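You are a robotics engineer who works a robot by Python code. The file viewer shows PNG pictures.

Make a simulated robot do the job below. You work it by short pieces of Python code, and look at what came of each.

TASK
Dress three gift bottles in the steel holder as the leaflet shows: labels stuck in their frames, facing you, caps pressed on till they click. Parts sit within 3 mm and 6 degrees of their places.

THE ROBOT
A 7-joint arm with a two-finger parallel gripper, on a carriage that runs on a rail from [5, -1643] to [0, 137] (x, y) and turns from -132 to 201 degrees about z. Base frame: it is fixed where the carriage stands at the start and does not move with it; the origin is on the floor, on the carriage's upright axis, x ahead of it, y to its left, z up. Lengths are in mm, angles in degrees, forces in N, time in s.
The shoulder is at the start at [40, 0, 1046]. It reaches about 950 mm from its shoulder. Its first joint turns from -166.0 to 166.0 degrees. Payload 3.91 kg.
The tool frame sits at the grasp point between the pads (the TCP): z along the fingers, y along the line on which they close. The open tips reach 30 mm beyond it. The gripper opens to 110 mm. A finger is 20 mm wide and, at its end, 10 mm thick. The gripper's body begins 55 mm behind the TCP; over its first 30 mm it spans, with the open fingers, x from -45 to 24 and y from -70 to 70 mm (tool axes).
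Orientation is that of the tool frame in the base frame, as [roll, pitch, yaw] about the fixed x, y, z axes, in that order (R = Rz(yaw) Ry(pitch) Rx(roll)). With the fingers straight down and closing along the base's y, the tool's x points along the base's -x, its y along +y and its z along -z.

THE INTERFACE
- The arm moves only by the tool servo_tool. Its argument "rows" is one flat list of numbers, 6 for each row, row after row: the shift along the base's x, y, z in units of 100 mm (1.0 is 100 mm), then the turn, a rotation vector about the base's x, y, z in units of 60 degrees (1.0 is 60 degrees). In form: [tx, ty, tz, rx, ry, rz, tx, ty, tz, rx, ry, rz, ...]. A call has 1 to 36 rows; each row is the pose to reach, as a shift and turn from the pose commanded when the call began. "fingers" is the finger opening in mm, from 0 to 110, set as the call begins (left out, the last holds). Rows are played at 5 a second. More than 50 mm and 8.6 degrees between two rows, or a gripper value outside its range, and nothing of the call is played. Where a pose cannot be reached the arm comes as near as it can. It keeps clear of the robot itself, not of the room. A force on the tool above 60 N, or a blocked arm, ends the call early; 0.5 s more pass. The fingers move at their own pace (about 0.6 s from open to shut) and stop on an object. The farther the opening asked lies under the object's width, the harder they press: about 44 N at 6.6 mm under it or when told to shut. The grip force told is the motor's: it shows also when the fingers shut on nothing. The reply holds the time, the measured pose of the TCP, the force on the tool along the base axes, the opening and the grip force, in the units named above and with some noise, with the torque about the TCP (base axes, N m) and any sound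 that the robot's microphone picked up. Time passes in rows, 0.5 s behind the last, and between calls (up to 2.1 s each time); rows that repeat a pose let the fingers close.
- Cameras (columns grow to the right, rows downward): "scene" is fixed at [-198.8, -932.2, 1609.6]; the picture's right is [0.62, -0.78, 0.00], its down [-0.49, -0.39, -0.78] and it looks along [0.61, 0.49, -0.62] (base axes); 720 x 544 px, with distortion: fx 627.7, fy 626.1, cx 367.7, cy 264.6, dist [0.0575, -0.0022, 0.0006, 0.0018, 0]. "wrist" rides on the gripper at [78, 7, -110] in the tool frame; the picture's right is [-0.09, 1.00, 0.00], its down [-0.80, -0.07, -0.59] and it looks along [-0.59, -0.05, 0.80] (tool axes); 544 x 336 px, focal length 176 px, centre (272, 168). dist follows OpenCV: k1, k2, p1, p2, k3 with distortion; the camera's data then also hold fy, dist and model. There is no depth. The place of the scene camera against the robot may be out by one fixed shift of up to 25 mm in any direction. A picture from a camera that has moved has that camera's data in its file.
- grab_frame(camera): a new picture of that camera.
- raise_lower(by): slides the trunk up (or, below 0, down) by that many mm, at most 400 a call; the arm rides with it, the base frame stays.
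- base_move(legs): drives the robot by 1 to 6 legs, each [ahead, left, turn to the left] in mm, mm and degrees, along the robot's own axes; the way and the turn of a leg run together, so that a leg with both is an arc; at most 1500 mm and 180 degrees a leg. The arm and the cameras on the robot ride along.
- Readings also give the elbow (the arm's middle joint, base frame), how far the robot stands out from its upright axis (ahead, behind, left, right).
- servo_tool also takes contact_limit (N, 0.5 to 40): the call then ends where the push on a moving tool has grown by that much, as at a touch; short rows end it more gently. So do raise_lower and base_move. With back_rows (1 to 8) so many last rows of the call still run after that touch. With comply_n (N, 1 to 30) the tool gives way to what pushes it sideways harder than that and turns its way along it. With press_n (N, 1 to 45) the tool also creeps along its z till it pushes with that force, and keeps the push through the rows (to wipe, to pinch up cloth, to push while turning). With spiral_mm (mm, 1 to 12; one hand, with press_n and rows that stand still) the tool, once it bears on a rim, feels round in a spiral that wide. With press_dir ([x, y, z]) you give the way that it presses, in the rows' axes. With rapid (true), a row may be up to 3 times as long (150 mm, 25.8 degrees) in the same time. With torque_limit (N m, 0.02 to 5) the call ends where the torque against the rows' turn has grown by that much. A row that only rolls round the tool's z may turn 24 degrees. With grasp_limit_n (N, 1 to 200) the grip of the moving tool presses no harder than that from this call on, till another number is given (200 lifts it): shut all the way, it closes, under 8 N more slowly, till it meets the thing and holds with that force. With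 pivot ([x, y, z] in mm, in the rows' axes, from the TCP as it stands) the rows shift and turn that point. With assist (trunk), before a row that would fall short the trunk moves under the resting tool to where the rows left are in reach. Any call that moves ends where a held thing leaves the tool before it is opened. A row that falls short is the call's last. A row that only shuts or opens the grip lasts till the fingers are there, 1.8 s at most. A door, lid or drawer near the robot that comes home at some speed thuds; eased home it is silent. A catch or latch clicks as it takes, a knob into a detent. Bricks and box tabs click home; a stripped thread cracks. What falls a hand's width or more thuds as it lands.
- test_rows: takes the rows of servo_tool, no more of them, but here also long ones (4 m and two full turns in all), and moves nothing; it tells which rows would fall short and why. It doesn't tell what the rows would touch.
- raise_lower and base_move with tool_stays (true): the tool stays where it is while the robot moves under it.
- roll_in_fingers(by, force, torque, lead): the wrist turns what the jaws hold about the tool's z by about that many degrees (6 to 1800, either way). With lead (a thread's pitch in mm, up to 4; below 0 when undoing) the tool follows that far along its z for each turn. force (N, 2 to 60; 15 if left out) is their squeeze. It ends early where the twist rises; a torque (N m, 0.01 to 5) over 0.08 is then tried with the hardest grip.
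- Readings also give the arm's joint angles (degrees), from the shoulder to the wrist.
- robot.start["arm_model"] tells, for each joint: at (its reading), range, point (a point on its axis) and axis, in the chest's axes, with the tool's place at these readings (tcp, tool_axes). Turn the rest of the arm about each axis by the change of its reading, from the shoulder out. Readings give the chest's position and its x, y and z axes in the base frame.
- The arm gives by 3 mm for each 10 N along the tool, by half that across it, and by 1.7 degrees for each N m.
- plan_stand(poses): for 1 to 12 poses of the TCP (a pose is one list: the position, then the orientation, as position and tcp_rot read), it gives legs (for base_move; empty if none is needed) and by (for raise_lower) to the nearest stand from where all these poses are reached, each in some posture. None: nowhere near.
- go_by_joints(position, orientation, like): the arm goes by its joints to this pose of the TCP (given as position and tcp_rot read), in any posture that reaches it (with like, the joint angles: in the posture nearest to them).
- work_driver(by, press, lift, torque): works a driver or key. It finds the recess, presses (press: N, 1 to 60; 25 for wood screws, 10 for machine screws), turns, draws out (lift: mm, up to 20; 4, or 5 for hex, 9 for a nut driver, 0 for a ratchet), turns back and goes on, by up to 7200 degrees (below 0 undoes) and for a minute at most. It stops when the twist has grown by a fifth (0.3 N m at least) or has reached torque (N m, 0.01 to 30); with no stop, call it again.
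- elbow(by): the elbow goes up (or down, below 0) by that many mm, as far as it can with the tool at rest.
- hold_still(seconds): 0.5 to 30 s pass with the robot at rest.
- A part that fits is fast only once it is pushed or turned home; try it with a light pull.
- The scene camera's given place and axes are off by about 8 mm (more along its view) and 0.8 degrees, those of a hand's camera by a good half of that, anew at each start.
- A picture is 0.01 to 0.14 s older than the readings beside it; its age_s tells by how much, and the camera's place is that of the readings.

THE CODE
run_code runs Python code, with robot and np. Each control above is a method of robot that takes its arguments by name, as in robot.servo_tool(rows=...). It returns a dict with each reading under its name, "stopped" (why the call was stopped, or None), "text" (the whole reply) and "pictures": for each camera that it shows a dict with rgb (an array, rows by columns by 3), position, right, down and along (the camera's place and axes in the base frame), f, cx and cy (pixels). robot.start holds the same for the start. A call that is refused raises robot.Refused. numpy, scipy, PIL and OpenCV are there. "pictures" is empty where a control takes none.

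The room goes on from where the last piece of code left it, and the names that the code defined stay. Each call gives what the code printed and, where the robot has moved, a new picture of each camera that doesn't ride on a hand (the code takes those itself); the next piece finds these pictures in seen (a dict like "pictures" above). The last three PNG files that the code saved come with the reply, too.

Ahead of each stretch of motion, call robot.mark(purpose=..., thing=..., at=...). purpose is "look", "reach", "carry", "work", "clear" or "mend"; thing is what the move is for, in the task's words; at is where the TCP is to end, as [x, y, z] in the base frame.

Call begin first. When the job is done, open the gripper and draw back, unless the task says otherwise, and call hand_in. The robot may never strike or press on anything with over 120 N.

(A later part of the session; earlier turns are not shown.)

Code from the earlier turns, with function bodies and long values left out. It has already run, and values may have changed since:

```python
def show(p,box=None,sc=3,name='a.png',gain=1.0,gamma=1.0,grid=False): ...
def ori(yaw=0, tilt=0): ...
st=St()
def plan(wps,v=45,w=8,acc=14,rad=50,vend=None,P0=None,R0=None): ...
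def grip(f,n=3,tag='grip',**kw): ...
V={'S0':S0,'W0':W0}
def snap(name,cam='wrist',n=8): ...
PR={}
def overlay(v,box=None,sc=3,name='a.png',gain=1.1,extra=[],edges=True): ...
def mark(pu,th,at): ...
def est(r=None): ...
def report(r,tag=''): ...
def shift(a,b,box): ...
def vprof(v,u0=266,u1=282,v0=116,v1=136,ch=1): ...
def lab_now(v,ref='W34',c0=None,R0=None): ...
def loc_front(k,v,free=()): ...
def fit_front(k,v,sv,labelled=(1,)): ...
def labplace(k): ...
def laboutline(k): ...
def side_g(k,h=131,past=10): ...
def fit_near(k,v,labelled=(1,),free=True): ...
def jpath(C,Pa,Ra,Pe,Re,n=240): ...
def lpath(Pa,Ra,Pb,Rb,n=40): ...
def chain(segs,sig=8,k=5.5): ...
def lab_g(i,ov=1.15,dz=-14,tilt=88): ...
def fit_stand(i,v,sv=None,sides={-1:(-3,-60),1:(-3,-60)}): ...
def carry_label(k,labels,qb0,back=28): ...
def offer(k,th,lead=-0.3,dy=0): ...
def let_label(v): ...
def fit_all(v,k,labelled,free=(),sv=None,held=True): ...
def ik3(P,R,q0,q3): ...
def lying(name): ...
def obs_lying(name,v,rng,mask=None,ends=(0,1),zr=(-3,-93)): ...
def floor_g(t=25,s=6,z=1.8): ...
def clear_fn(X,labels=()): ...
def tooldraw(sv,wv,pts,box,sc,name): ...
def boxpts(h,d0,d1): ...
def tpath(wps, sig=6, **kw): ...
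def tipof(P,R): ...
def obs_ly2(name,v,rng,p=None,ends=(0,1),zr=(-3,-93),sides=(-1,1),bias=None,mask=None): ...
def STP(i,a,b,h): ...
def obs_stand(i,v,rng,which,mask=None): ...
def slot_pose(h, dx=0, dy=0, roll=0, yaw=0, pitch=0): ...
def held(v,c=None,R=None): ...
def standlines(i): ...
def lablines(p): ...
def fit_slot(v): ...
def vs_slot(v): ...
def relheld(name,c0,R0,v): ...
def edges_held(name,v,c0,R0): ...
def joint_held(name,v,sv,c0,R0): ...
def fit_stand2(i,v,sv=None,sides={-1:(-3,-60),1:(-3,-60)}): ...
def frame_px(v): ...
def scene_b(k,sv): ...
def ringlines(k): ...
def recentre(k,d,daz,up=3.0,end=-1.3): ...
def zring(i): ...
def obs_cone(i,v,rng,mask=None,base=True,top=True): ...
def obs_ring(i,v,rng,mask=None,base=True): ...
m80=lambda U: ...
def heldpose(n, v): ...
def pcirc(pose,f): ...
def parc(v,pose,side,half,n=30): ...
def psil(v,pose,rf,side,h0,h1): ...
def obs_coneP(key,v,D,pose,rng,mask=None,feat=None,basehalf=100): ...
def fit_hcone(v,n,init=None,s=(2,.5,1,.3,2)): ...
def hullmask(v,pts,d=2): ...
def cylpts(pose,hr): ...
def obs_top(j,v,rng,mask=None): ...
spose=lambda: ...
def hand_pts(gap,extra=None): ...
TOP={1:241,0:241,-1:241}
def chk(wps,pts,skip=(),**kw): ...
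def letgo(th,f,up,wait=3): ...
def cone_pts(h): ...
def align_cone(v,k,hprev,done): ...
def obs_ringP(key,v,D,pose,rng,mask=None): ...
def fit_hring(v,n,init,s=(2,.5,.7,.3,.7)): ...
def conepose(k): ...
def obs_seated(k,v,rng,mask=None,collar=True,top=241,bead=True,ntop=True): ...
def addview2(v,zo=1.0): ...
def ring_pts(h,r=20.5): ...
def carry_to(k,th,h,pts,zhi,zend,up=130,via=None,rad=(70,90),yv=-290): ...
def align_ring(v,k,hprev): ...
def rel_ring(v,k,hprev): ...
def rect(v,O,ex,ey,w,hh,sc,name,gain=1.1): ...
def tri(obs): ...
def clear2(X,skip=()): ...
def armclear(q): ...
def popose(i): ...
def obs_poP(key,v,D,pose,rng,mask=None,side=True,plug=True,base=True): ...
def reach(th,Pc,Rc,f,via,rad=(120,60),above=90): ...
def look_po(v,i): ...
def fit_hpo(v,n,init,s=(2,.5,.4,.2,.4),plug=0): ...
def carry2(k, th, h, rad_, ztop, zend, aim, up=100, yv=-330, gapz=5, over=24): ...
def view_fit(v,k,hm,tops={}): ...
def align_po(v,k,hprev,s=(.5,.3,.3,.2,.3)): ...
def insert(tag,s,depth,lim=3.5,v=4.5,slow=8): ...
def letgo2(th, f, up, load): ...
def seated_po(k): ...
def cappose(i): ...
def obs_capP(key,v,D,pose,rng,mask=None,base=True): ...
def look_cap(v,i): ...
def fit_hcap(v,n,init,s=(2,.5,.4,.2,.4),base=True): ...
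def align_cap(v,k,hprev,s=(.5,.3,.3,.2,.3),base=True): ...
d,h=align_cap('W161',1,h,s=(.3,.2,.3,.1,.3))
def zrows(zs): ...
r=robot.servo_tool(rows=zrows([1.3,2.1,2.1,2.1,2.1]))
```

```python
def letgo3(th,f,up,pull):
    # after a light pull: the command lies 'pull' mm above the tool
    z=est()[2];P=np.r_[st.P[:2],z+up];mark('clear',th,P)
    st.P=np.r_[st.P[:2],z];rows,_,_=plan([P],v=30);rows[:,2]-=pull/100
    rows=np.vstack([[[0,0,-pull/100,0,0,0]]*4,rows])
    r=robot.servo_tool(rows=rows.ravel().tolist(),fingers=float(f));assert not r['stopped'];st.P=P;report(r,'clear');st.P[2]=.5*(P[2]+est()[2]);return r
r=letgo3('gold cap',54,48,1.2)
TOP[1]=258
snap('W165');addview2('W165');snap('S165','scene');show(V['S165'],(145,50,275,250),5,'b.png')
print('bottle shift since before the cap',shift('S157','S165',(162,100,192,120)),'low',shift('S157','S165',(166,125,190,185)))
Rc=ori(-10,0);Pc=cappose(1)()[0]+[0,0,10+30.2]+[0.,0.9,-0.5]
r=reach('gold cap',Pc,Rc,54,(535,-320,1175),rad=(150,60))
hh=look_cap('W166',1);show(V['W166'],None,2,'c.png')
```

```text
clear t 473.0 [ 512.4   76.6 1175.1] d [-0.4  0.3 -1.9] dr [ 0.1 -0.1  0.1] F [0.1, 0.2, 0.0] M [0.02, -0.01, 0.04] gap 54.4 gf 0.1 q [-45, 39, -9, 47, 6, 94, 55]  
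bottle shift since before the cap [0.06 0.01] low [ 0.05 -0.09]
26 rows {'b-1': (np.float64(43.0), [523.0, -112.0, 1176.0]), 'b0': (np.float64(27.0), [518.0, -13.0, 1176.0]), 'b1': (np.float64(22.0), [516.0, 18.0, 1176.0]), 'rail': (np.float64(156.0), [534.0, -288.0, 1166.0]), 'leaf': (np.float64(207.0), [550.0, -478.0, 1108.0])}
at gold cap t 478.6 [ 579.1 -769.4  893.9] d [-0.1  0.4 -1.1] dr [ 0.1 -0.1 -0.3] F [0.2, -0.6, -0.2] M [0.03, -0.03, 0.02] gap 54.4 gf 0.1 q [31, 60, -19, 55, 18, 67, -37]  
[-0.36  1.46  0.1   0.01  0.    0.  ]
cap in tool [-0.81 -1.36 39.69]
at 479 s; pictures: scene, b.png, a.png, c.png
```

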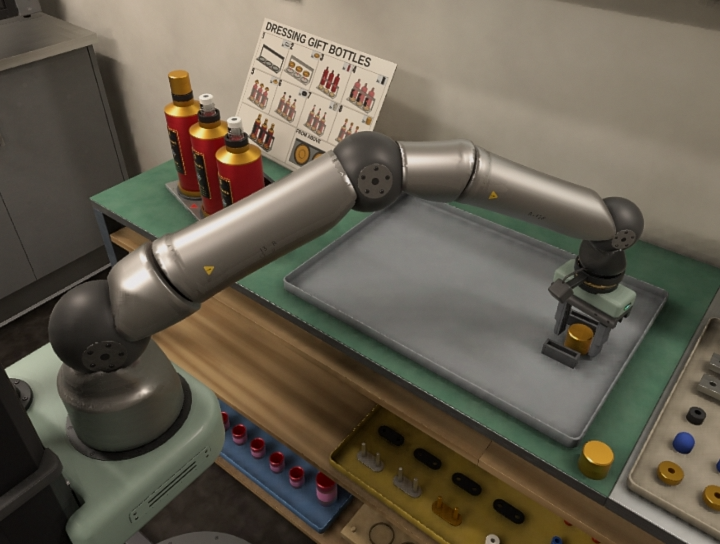

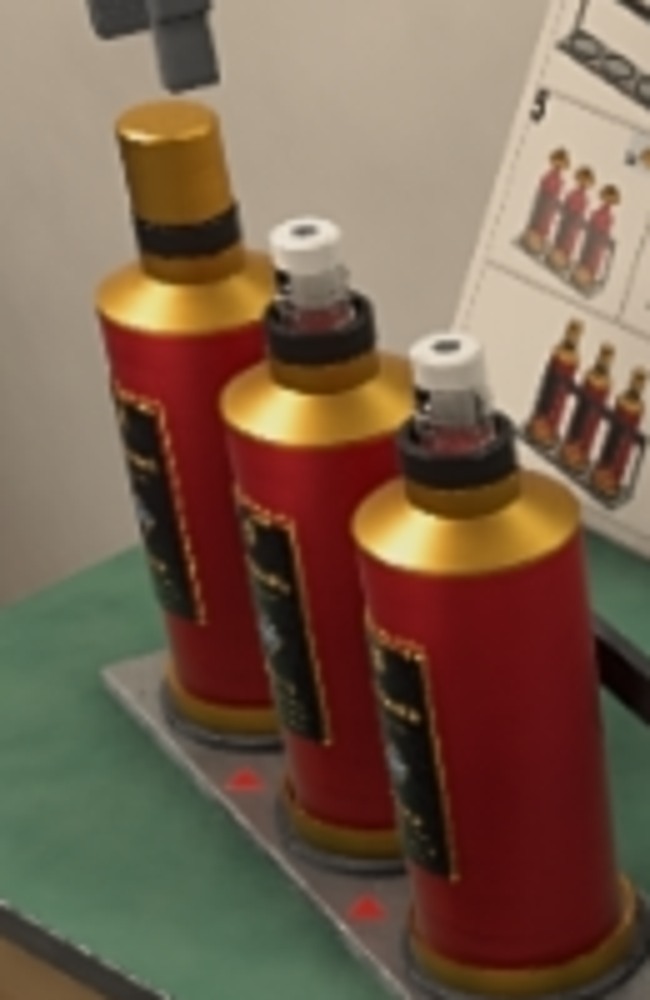

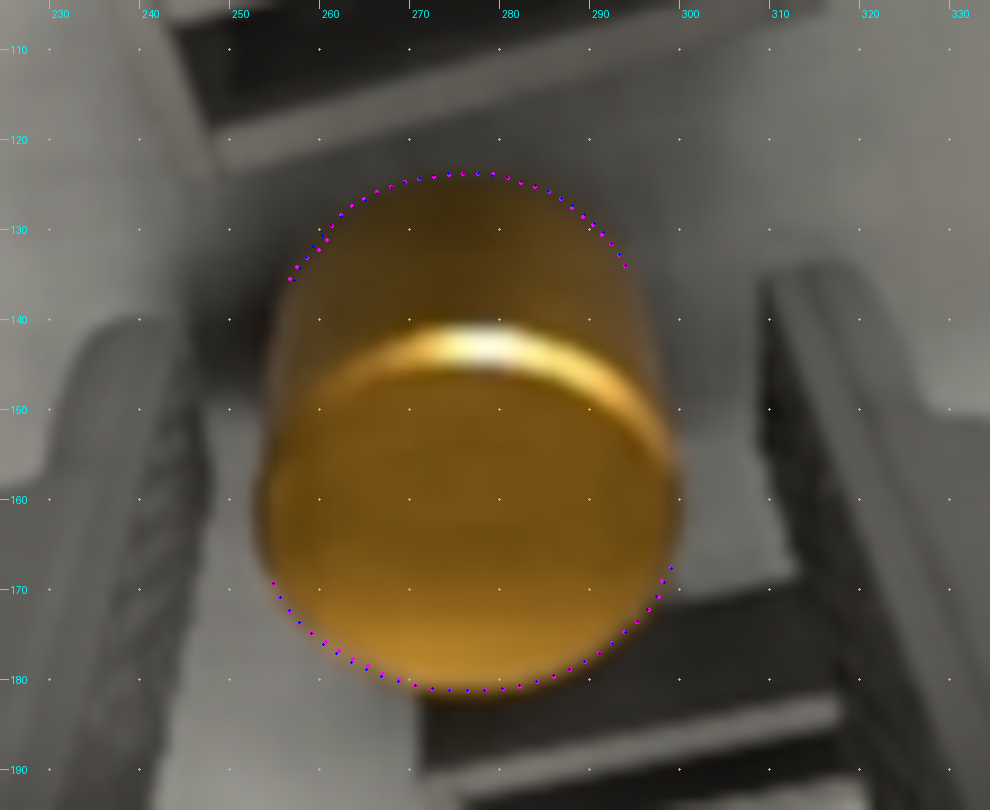

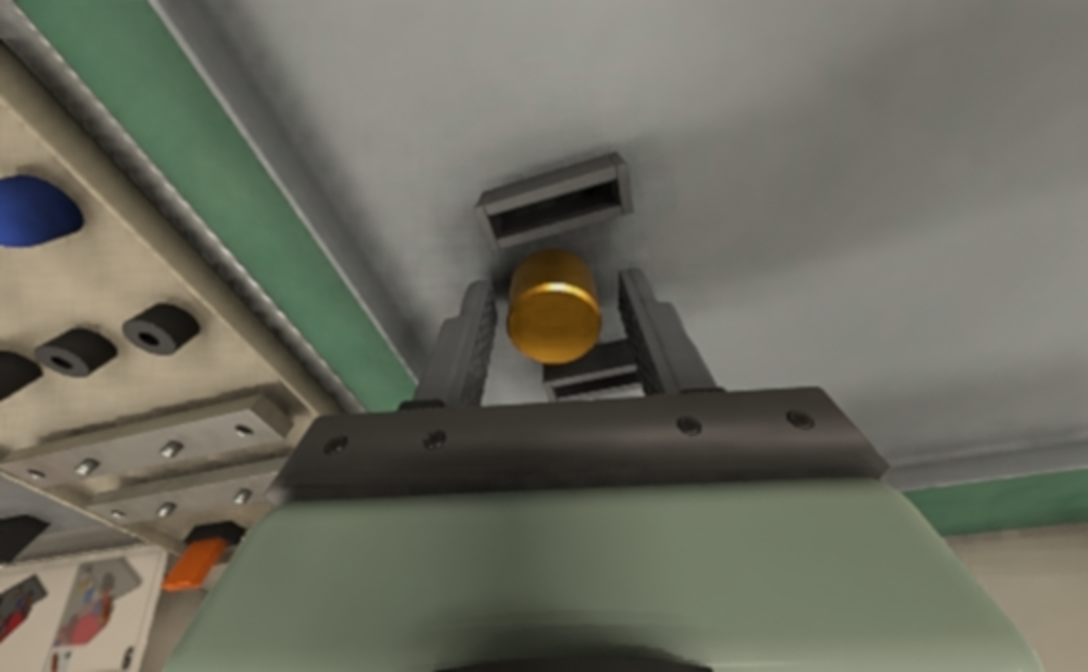

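```python
r=grip(0,5,grasp_limit_n=42);assert 33<r['finger_gap']<39
snap('W167');addview2('W167');fit_hcap('W167','hc167',[hh[0],0,hh[2],0,0]);h=PR['hc167']
r=carry2(0,'gold cap',h,19,1118.3,866.3+222+h[2],aim=(0.2,0.9),up=100,over=22)
d,h=align_cap('W168',0,h)
```

```text
grip t 479.9 [ 579.1 -769.1  893.7] d [-0.1  0.5 -1.1] dr [ 0.1 -0.1  0.1] F [-0.6, 0.0, 0.1] M [-0.02, -0.01, -0.04] gap 37.8 gf 43.6 q [31, 60, -19, 55, 18, 67, -37]  ['mean force: [0.03, -0.13, 0.18]']
hc167 [-1.18  0.09 39.59  0.05  0.04] +- [0.21 0.16 0.3  0.2  0.38]
25 rows {'b-1': (np.float64(24.0), [494.0, -134.0, 1182.0]), 'b1': (np.float64(56.0), [481.0, -34.0, 1163.0]), 'rail': (np.float64(138.0), [481.0, -34.0, 1163.0]), 'leaf': (np.float64(217.0), [542.0, -489.0, 1117.0])}
over 0 t 485.4 [ 481.   -33.5 1162.6] d [-0.1  0.4 -0.3] dr [ 0.1  0.1 -0. ] F [0.1, 0.3, -0.1] M [-0.01, -0.02, 0.01] gap 37.8 gf 43.8 q [-40, 21, -7, 78, 3, 81, 48]  
hc168 [-0.89  0.08 39.5   0.07  0.09] +- [0.19 0.15 0.24 0.2  0.29]
view [-0.41  0.05  0.83  0.02  0.01 -0.05] [0.14 0.16 0.19 0.06 0.06 0.04]
cap-bottle [ -0.83   0.2  258.64] [ 0.003 -0.002  1.   ] cmd [ 481.08  -33.78 1162.82] est [ 481.02  -33.5  1162.62]
at 485 s; pictures: scene, a.png, b.png
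```

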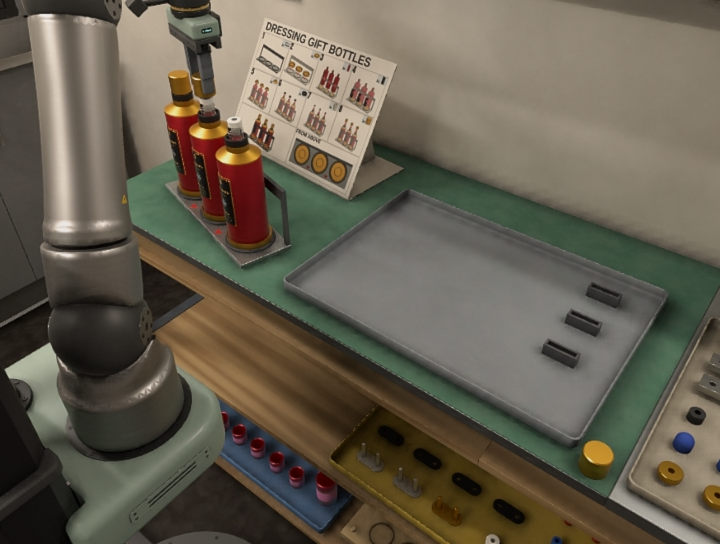

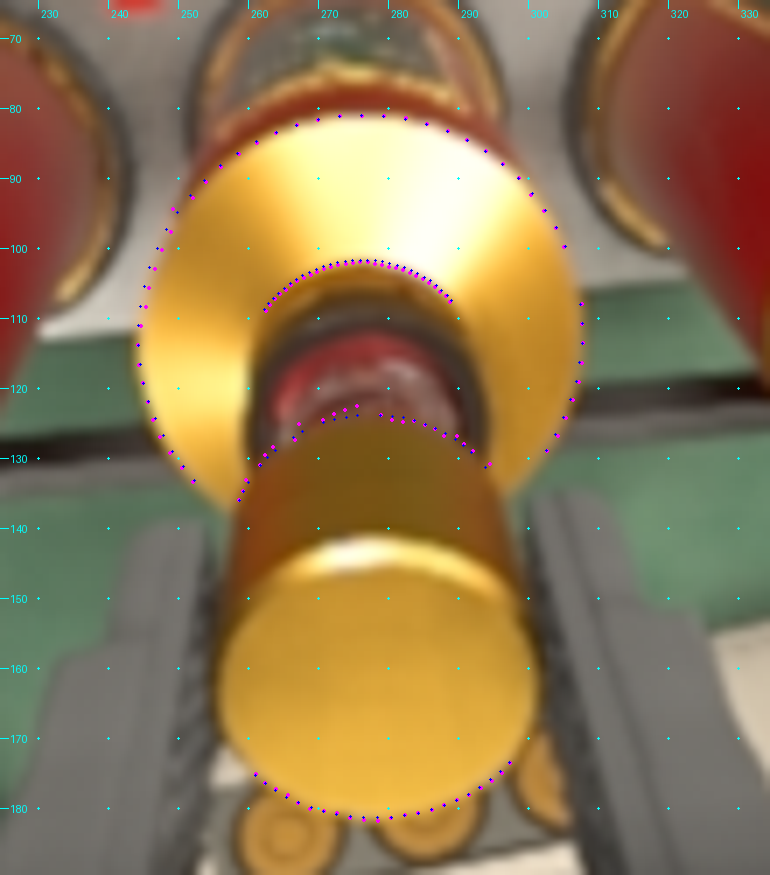

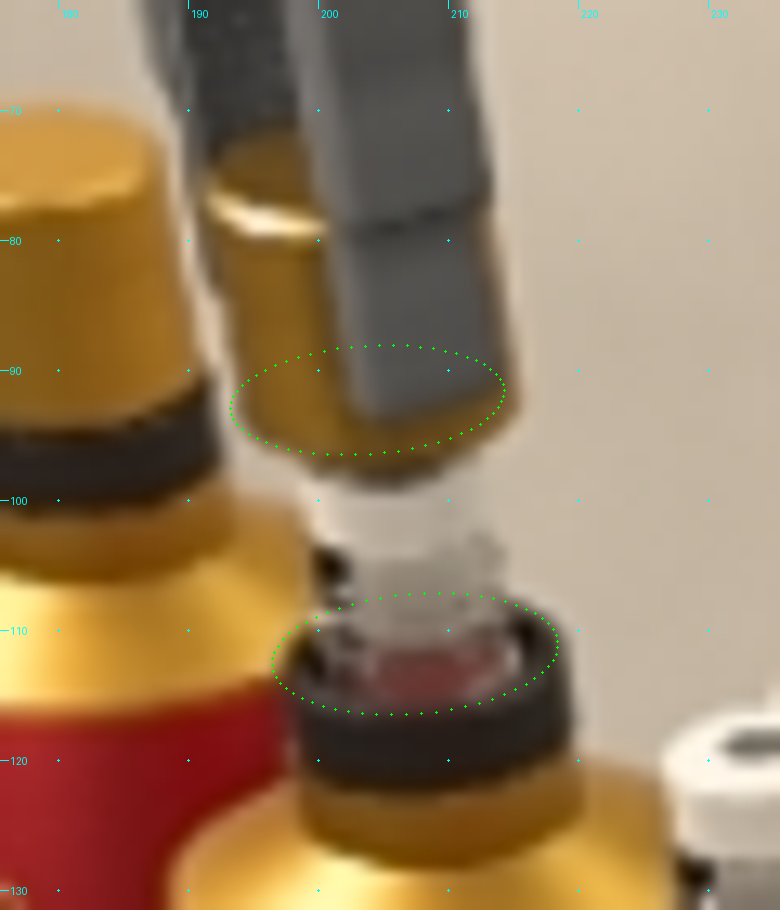

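```python
mark('work','gold cap',st.P-[0,0,35.5])
r=insert('cap M',[0.1,0.1],44,v=4.5,lim=12,slow=17)
d,h=align_cap('W169',0,h,s=(.3,.2,.3,.1,.3))
```

```text
cap M t 488.8 [ 481.7  -32.7 1128.4] d [0.5 0.9 0. ] dr [-0.   0.1  0. ] F [-2.1, -0.5, 0.1] M [-0.07, 0.06, 0.02] gap 37.8 gf 44.3 q [-40, 22, -7, 82, 3, 76, 48] STOP:stopped in row 15: the force on the tool changed by as much as was asked; the commanded pose now lie ['heard: snap']
sank 34.4
hc169 [-0.95  0.06 39.39  0.08  0.14] +- [0.16 0.13 0.23 0.1  0.29]
view [-0.62 -0.06  0.27  0.01  0.   -0.08] [0.12 0.13 0.16 0.06 0.06 0.04]
cap-bottle [ -0.33   0.72 223.98] [ 0.004 -0.     1.   ] cmd [ 481.18  -33.68 1128.41] est [ 481.69  -32.75 1128.41]
at 489 s; pictures: scene, a.png, b.png
```

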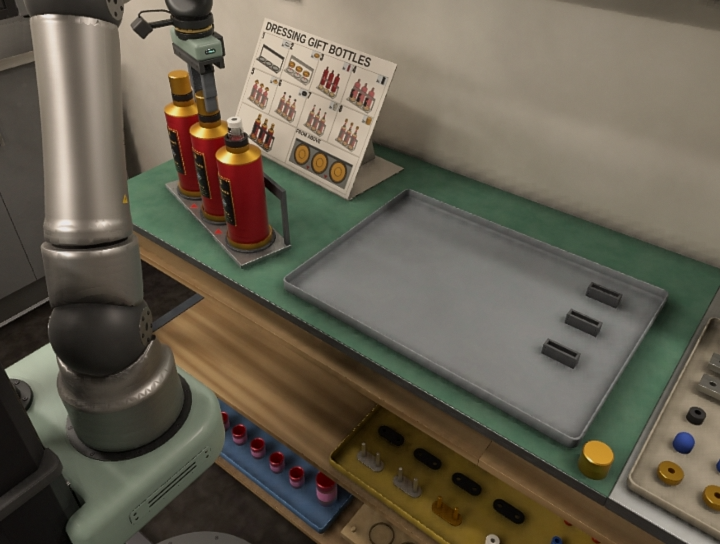

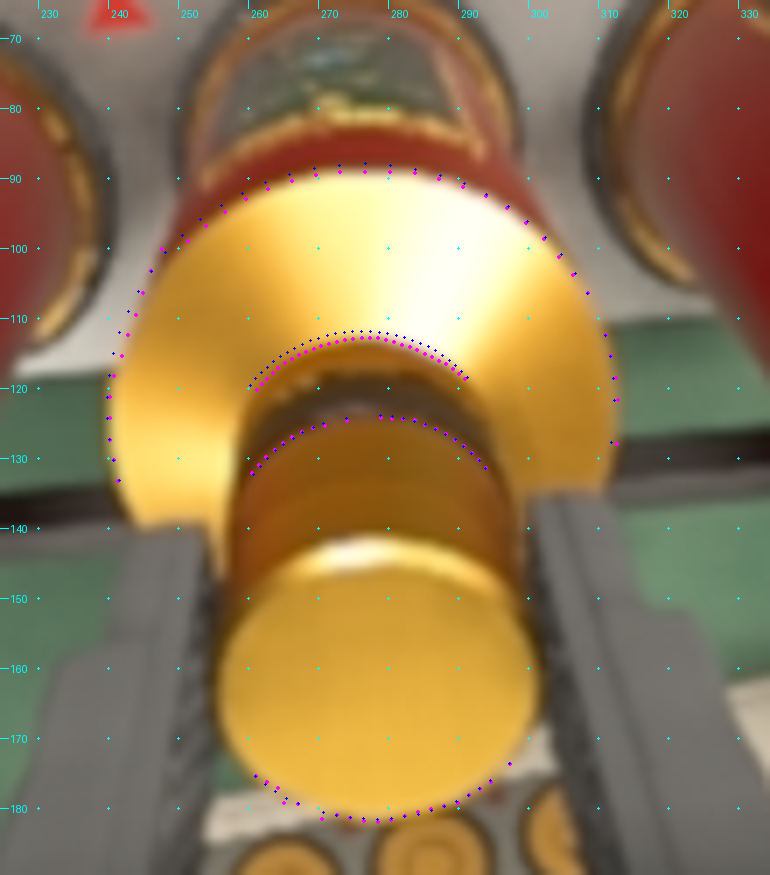

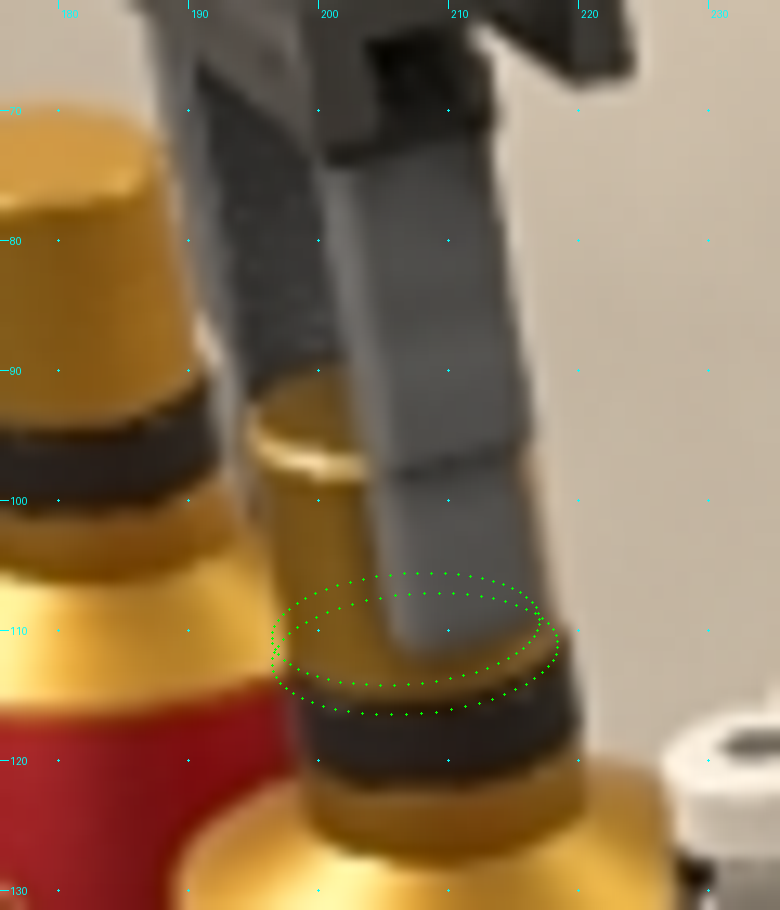

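```python
rows=np.array([[-.004,0,z/100,0,0,0] for z in(.8,1.3,1.3,1.3,1.3)])
r=robot.servo_tool(rows=rows.ravel().tolist());st.P=st.P+[-.4,0,0];report(r,'pull')
snap('W170');addview2('W170');print('cone shift',shift('W169','W170',(245,80,310,118)),'cap shift',shift('W169','W170',(262,135,295,184)),'plate',shift('W169','W170',(215,50,335,75)))
snap('S170','scene');print('scene cap',shift('S169','S170',(193,92,203,114)),'scene cone',shift('S169','S170',(188,122,222,141)),'vs before',shift('S168','S170',(188,122,222,141)))
```

```text
pull t 489.9 [ 480.8  -33.6 1128.5] d [0.  0.1 0.1] dr [ 0.1 -0.  -0. ] F [-0.8, -0.2, -3.2] M [0.02, -0.04, -0.01] gap 37.8 gf 44.2 q [-40, 22, -7, 83, 3, 76, 48]  ['mean force: [-0.4, 0.09, -3.36]']
cone shift [0.06 0.01] cap shift [ 0.01 -0.01] plate [0.16 0.06]
scene cap [-0.05  0.33] scene cone [-0.14  0.27] vs before [ 0.23 -0.08]
at 490 s; pictures: scene
```

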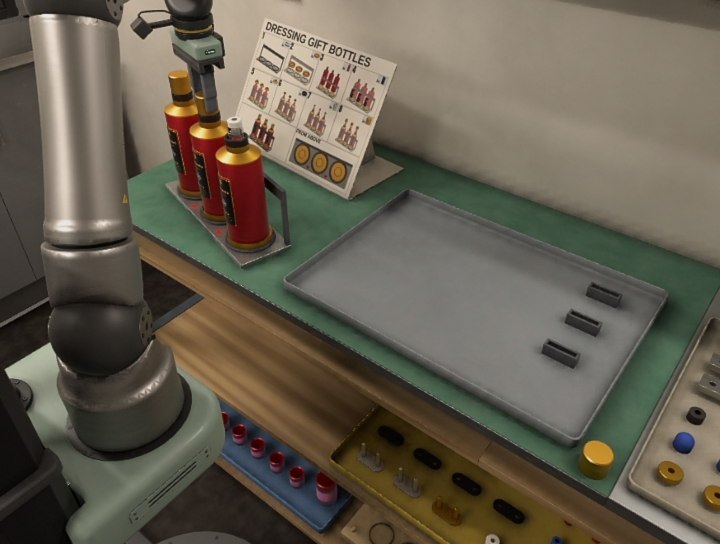

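```python
Rc=ori(25,0);Pc=cappose(2)()[0]+[0,0,10+30.2]
fp=[]
for s in(-1,1):
    c4=np.array([[-10,27*s,30],[10,27*s,30],[10,37*s,30],[-10,37*s,30],[-10,27*s,30]],float)
    fp.append(np.vstack([np.linspace(a,b,20) for a,b in zip(c4[:-1],c4[1:])])@Rc.T+Pc+[0,0,6])
overlay('S170',(545,405,665,525),8,'a.png',extra=fp)
overlay('W148',(60,90,220,200),7,'b.png',extra=fp)
print(ik3(Pc,Rc,[58,50,0,73,0,58,-80],-25).round(0))
```

```text
[ 44.  53. -25.  72.  23.  60. -97.]
at 490 s; pictures: a.png, b.png
```

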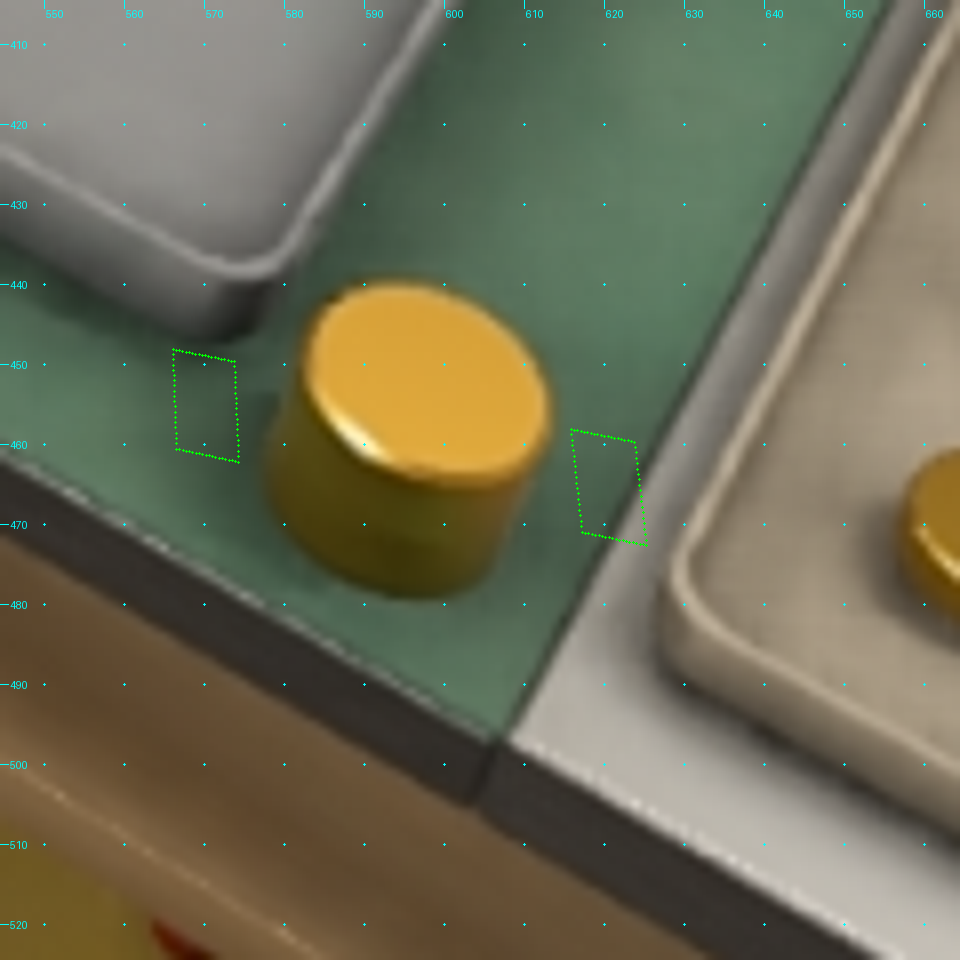

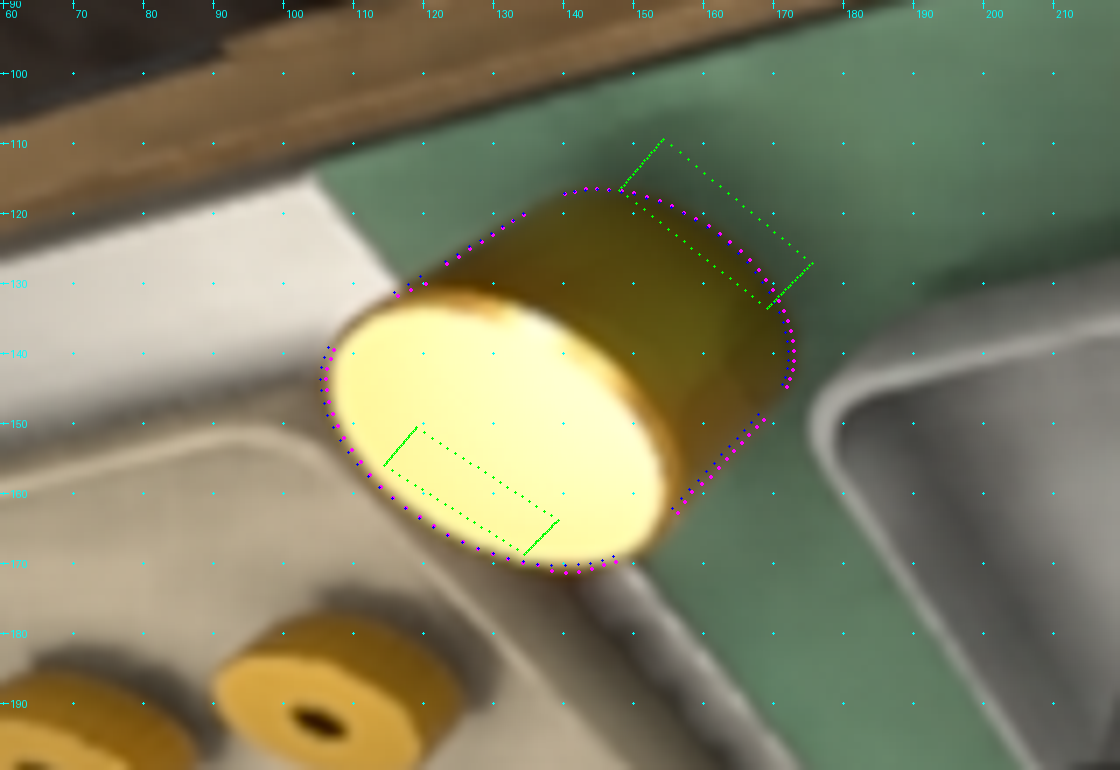

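```python
r=letgo3('gold cap',52,49,1.3)
TOP[0]=258
snap('W171');addview2('W171');snap('S171','scene');show(V['S171'],(145,50,275,250),5,'b.png')
print('bottle shift since before the cap',shift('S168','S171',(188,122,222,141)),'low',shift('S168','S171',(192,146,216,205)))
Rc=ori(25,0);Pc=cappose(2)()[0]+[0,0,13+30.2]+[0.,0.6,-0.3]
r=reach('gold cap',Pc,Rc,52,(452,-330,1176),rad=(150,60))
hh=look_cap('W172',2);show(V['W172'],None,2,'c.png')
```

```text
clear t 491.9 [ 479.5  -33.9 1177.1] d [-1.3 -0.2 -0.5] dr [ 0.1 -0.  -0. ] F [0.5, 1.1, -0.1] M [-0.01, -0.03, 0.01] gap 52.2 gf 0.0 q [-40, 21, -7, 76, 3, 83, 49]  
bottle shift since before the cap [ 0. -0.] low [ 0.01 -0.01]
26 rows {'b-1': (np.float64(27.0), [464.0, -202.0, 1176.0]), 'b0': (np.float64(23.0), [475.0, -93.0, 1177.0]), 'b1': (np.float64(60.0), [481.0, -34.0, 1177.0]), 'rail': (np.float64(154.0), [458.0, -269.0, 1172.0]), 'leaf': (np.float64(308.0), [424.0, -548.0, 1100.0])}
at gold cap t 497.3 [ 382.2 -879.7  893.6] d [ 0.4 -0.3 -1.1] dr [ 0.1 -0.4 -0.1] F [-0.9, -0.8, 0.7] M [0.01, -0.05, 0.0] gap 52.2 gf 0.1 q [44, 53, -25, 72, 23, 60, -97]  
[-0.47  0.36  0.14  0.01  0.    0.  ]
cap in tool [-0.18  0.53 42.99]
at 497 s; pictures: scene, b.png, a.png, c.png
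```

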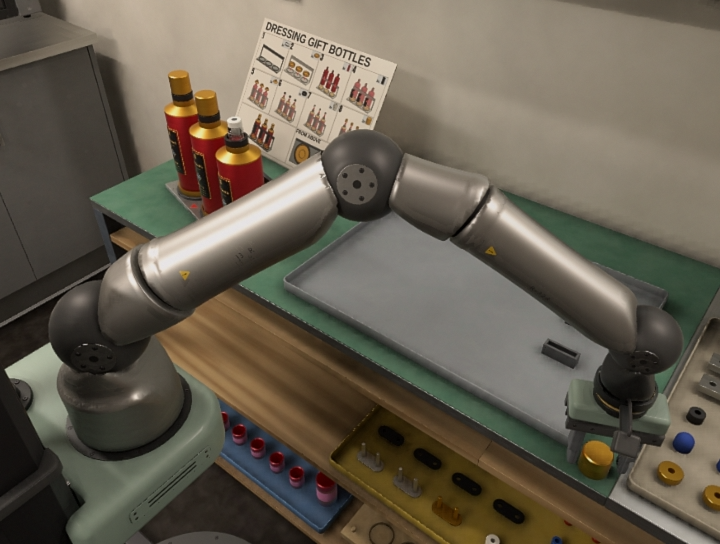

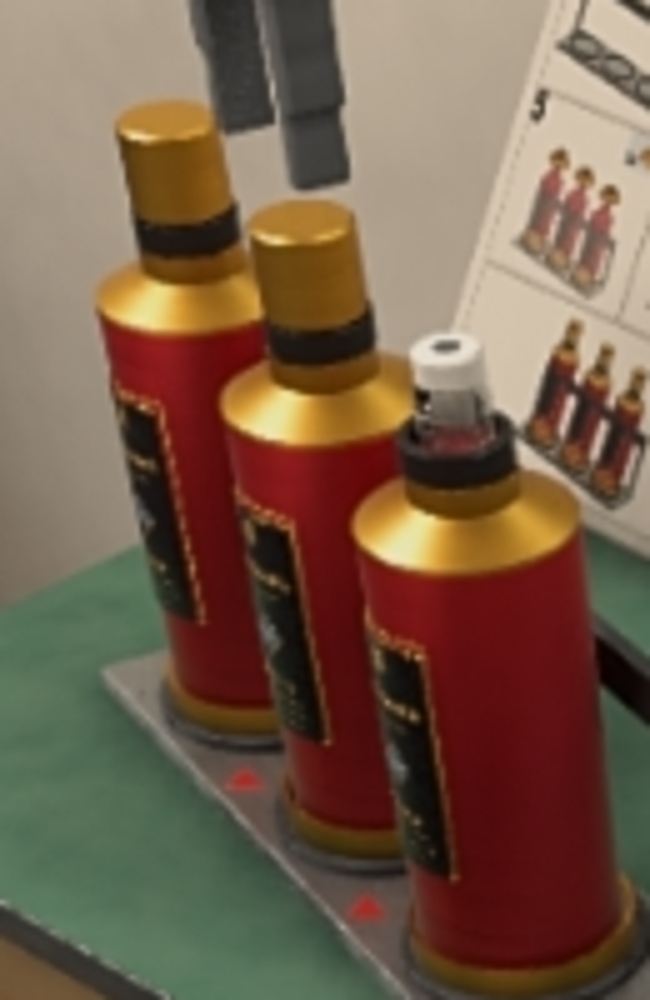

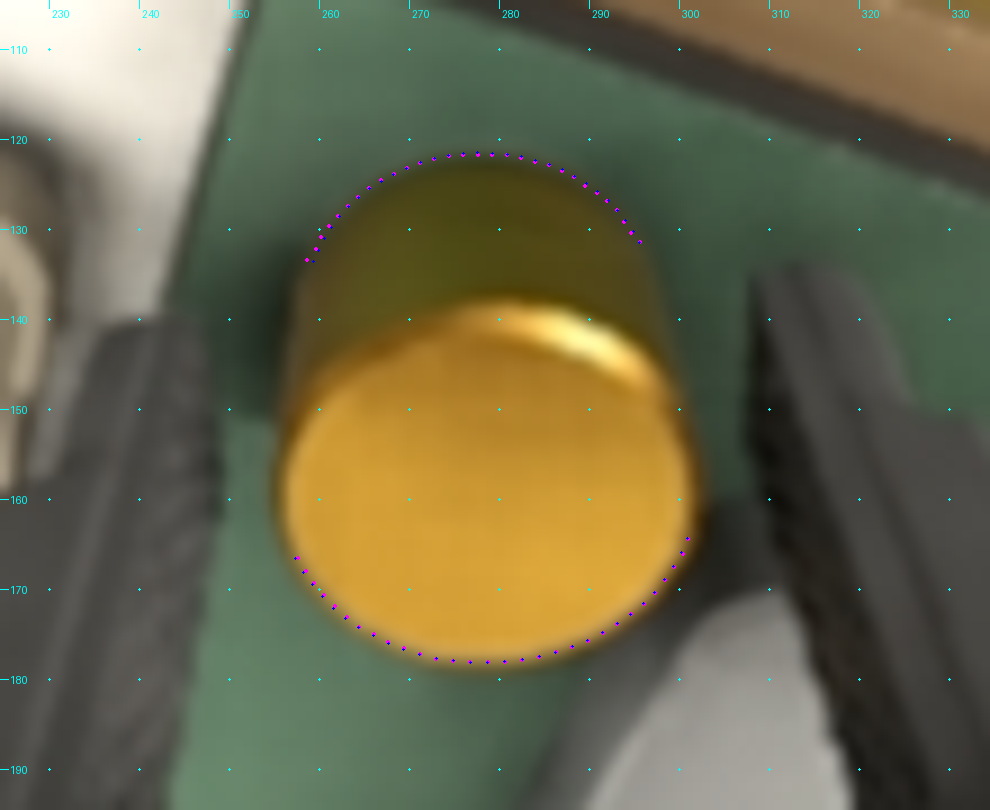

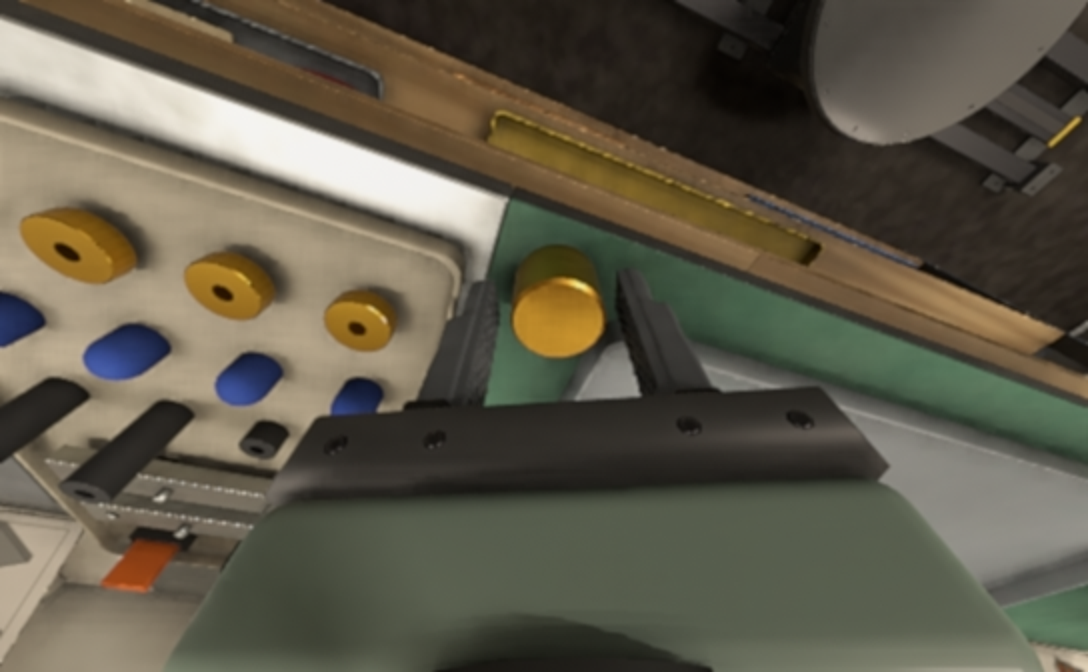

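```python
r=grip(0,5,grasp_limit_n=42);assert 33<r['finger_gap']<39
snap('W173');addview2('W173');fit_hcap('W173','hc173',[hh[0],0,hh[2],0,0]);h=PR['hc173']
r=carry2(-1,'gold cap',h,19,1118.3,866.3+222+h[2],aim=(-0.3,0.3),up=100,over=22,yv=-370)
d,h=align_cap('W174',-1,h)
```

```text
grip t 498.7 [ 381.9 -878.5  893.1] d [-0.   1.  -1.3] dr [-0.1 -0.3  0. ] F [-0.1, 0.6, 0.0] M [0.03, 0.02, 0.0] gap 37.1 gf 44.2 q [44, 53, -25, 73, 23, 60, -97]  ['mean force: [-0.1, -0.12, -0.12]']
hc173 [-0.53  0.14 42.78  0.04  0.11] +- [0.21 0.16 0.3  0.2  0.38]
25 rows {'b0': (np.float64(58.0), [448.0, -145.0, 1166.0]), 'b1': (np.float64(169.0), [448.0, -145.0, 1166.0]), 'rail': (np.float64(138.0), [448.0, -145.0, 1166.0]), 'leaf': (np.float64(315.0), [414.0, -528.0, 1129.0])}
over -1 t 504.1 [ 447.4 -144.5 1164.7] d [-0.9  0.7 -1.3] dr [ 0.2  0.  -0. ] F [-0.1, 0.4, -0.3] M [0.01, -0.02, -0.02] gap 37.1 gf 43.3 q [-28, 8, -3, 96, 1, 76, 41]  
hc174 [-0.38  0.07 42.61  0.03  0.19] +- [0.19 0.15 0.25 0.2  0.29]
view [ 0.02 -0.69 -0.08 -0.01 -0.   -0.01] [0.17 0.17 0.29 0.06 0.06 0.06]
cap-bottle [ -1.62  -0.84 256.73] [ 0.004 -0.004  1.   ] cmd [ 448.08 -145.03 1165.74] est [ 447.37 -144.49 1164.73]
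at 504 s; pictures: scene, a.png, b.png
```

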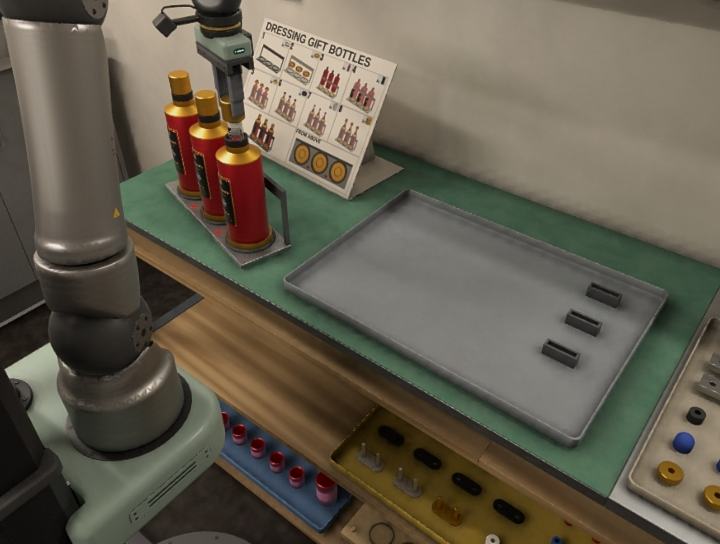

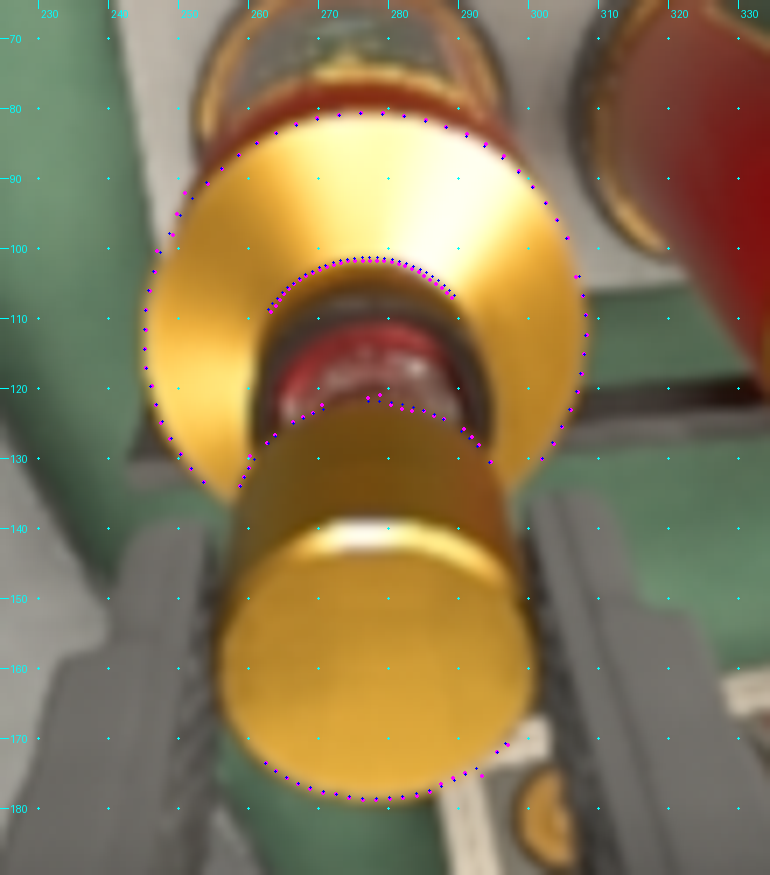

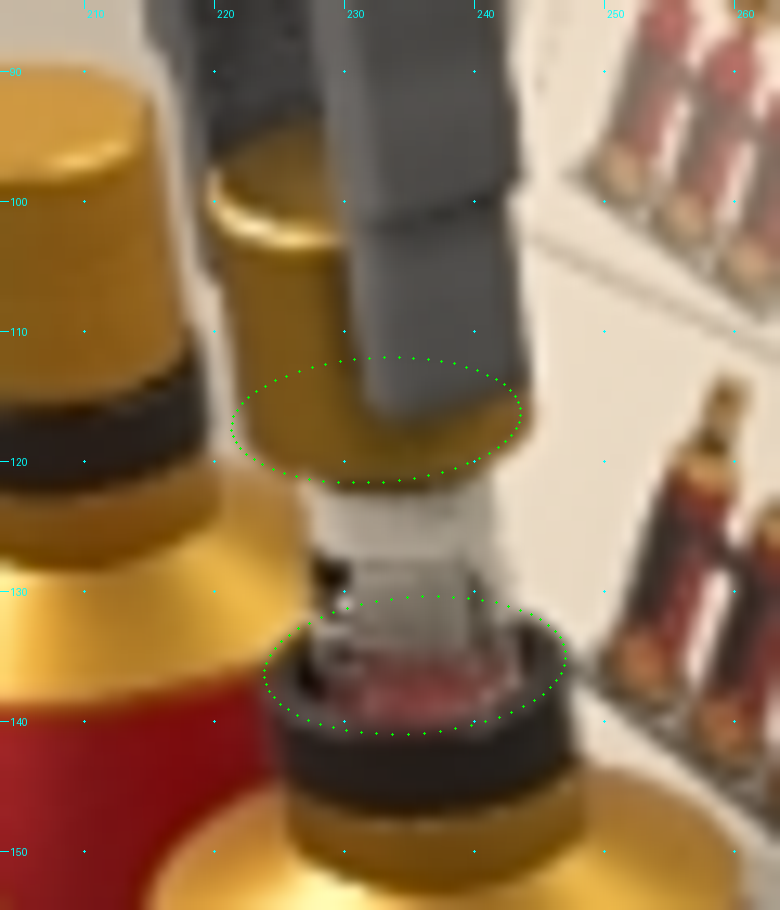

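```python
mark('work','gold cap',st.P-[-.6,-.8,34])
r=insert('cap R',[0.6,0.8],43,v=4.5,lim=12,slow=17)
d,h=align_cap('W175',-1,h,s=(.3,.2,.3,.1,.3))
```

```text
cap R t 507.6 [ 448.1 -144.4 1130.8] d [-0.6 -0.2  0. ] dr [ 0.  -0.1  0.1] F [-0.5, 0.3, 0.4] M [-0.11, -0.04, -0.01] gap 37.1 gf 43.9 q [-28, 9, -3, 100, 0, 71, 41] STOP:stopped in row 15: the force on the tool changed by as much as was asked; the commanded pose now lie ['heard: snap']
sank 35.0
hc175 [-0.31  0.13 42.49  0.03  0.26] +- [0.16 0.13 0.23 0.1  0.29]
view [-0.55  0.14 -0.09 -0.    0.   -0.09] [0.14 0.14 0.25 0.06 0.06 0.06]
cap-bottle [ -1.39   0.   222.86] [ 0.002 -0.002  1.   ] cmd [ 448.68 -144.23 1130.76] est [ 448.11 -144.44 1130.76]
at 508 s; pictures: scene, a.png, b.png
```

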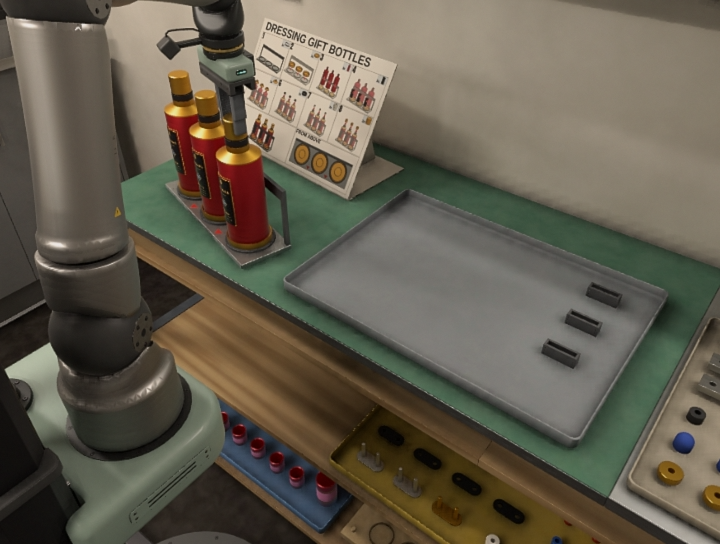

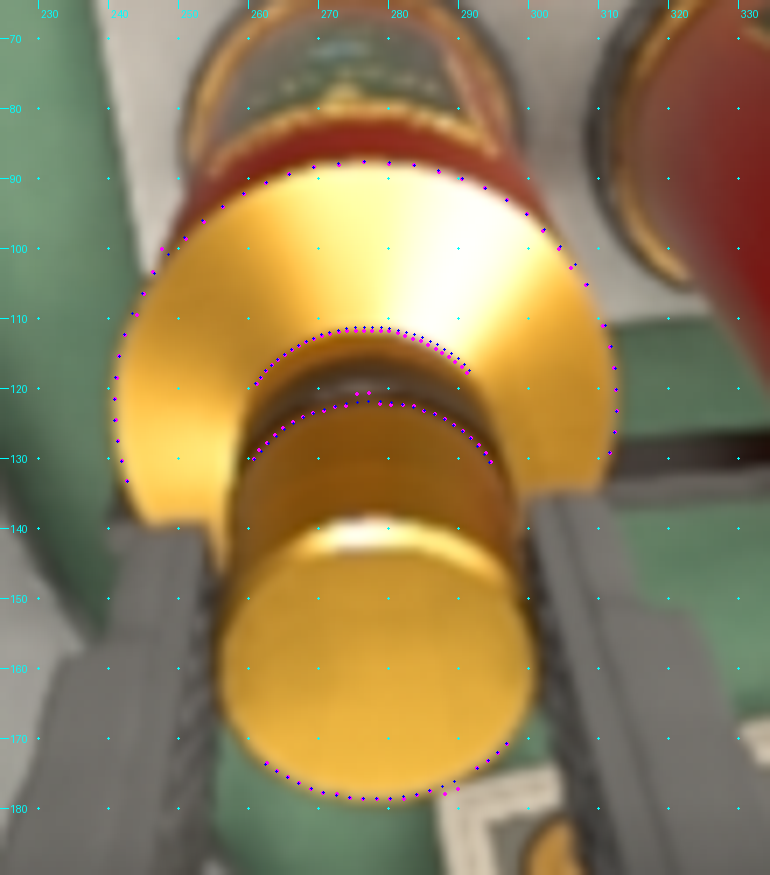

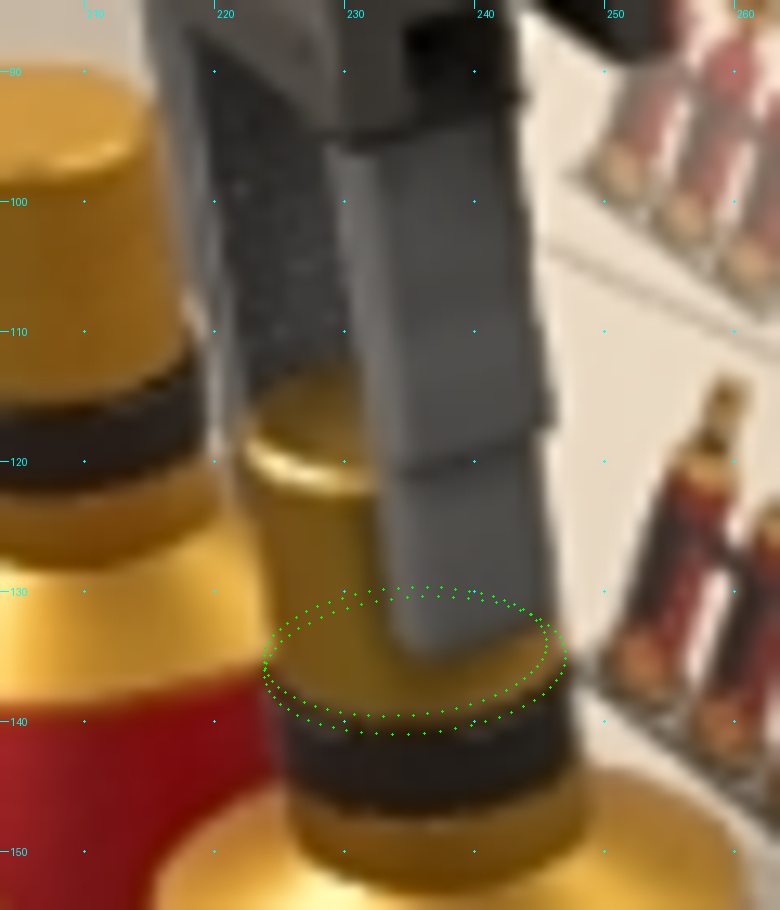

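```python
r=robot.servo_tool(rows=zrows([.8,1.3,1.3,1.3,1.3]));report(r,'pull')
snap('W176');addview2('W176');print('cone shift',shift('W175','W176',(245,80,310,118)),'cap shift',shift('W175','W176',(262,135,295,182)))
snap('S176','scene');print('scene cap',shift('S175','S176',(221,116,232,140)),'scene cone',shift('S175','S176',(214,147,262,167)),'vs before',shift('S174','S176',(214,147,262,167)))
```

```text
pull t 508.6 [ 449.1 -143.6 1131. ] d [0.4 0.6 0.2] dr [-0.1 -0.   0. ] F [-0.6, -0.9, -2.8] M [-0.12, 0.01, -0.04] gap 37.1 gf 44.2 q [-28, 9, -3, 100, 0, 71, 41]  ['mean force: [-0.31, -0.28, -3.13]']
cone shift [-0. -0.] cap shift [0.   0.01]
scene cap [ 0.32 -0.17] scene cone [ 0.22 -0.26] vs before [ 0.4  -0.25]
at 509 s; pictures: scene
```

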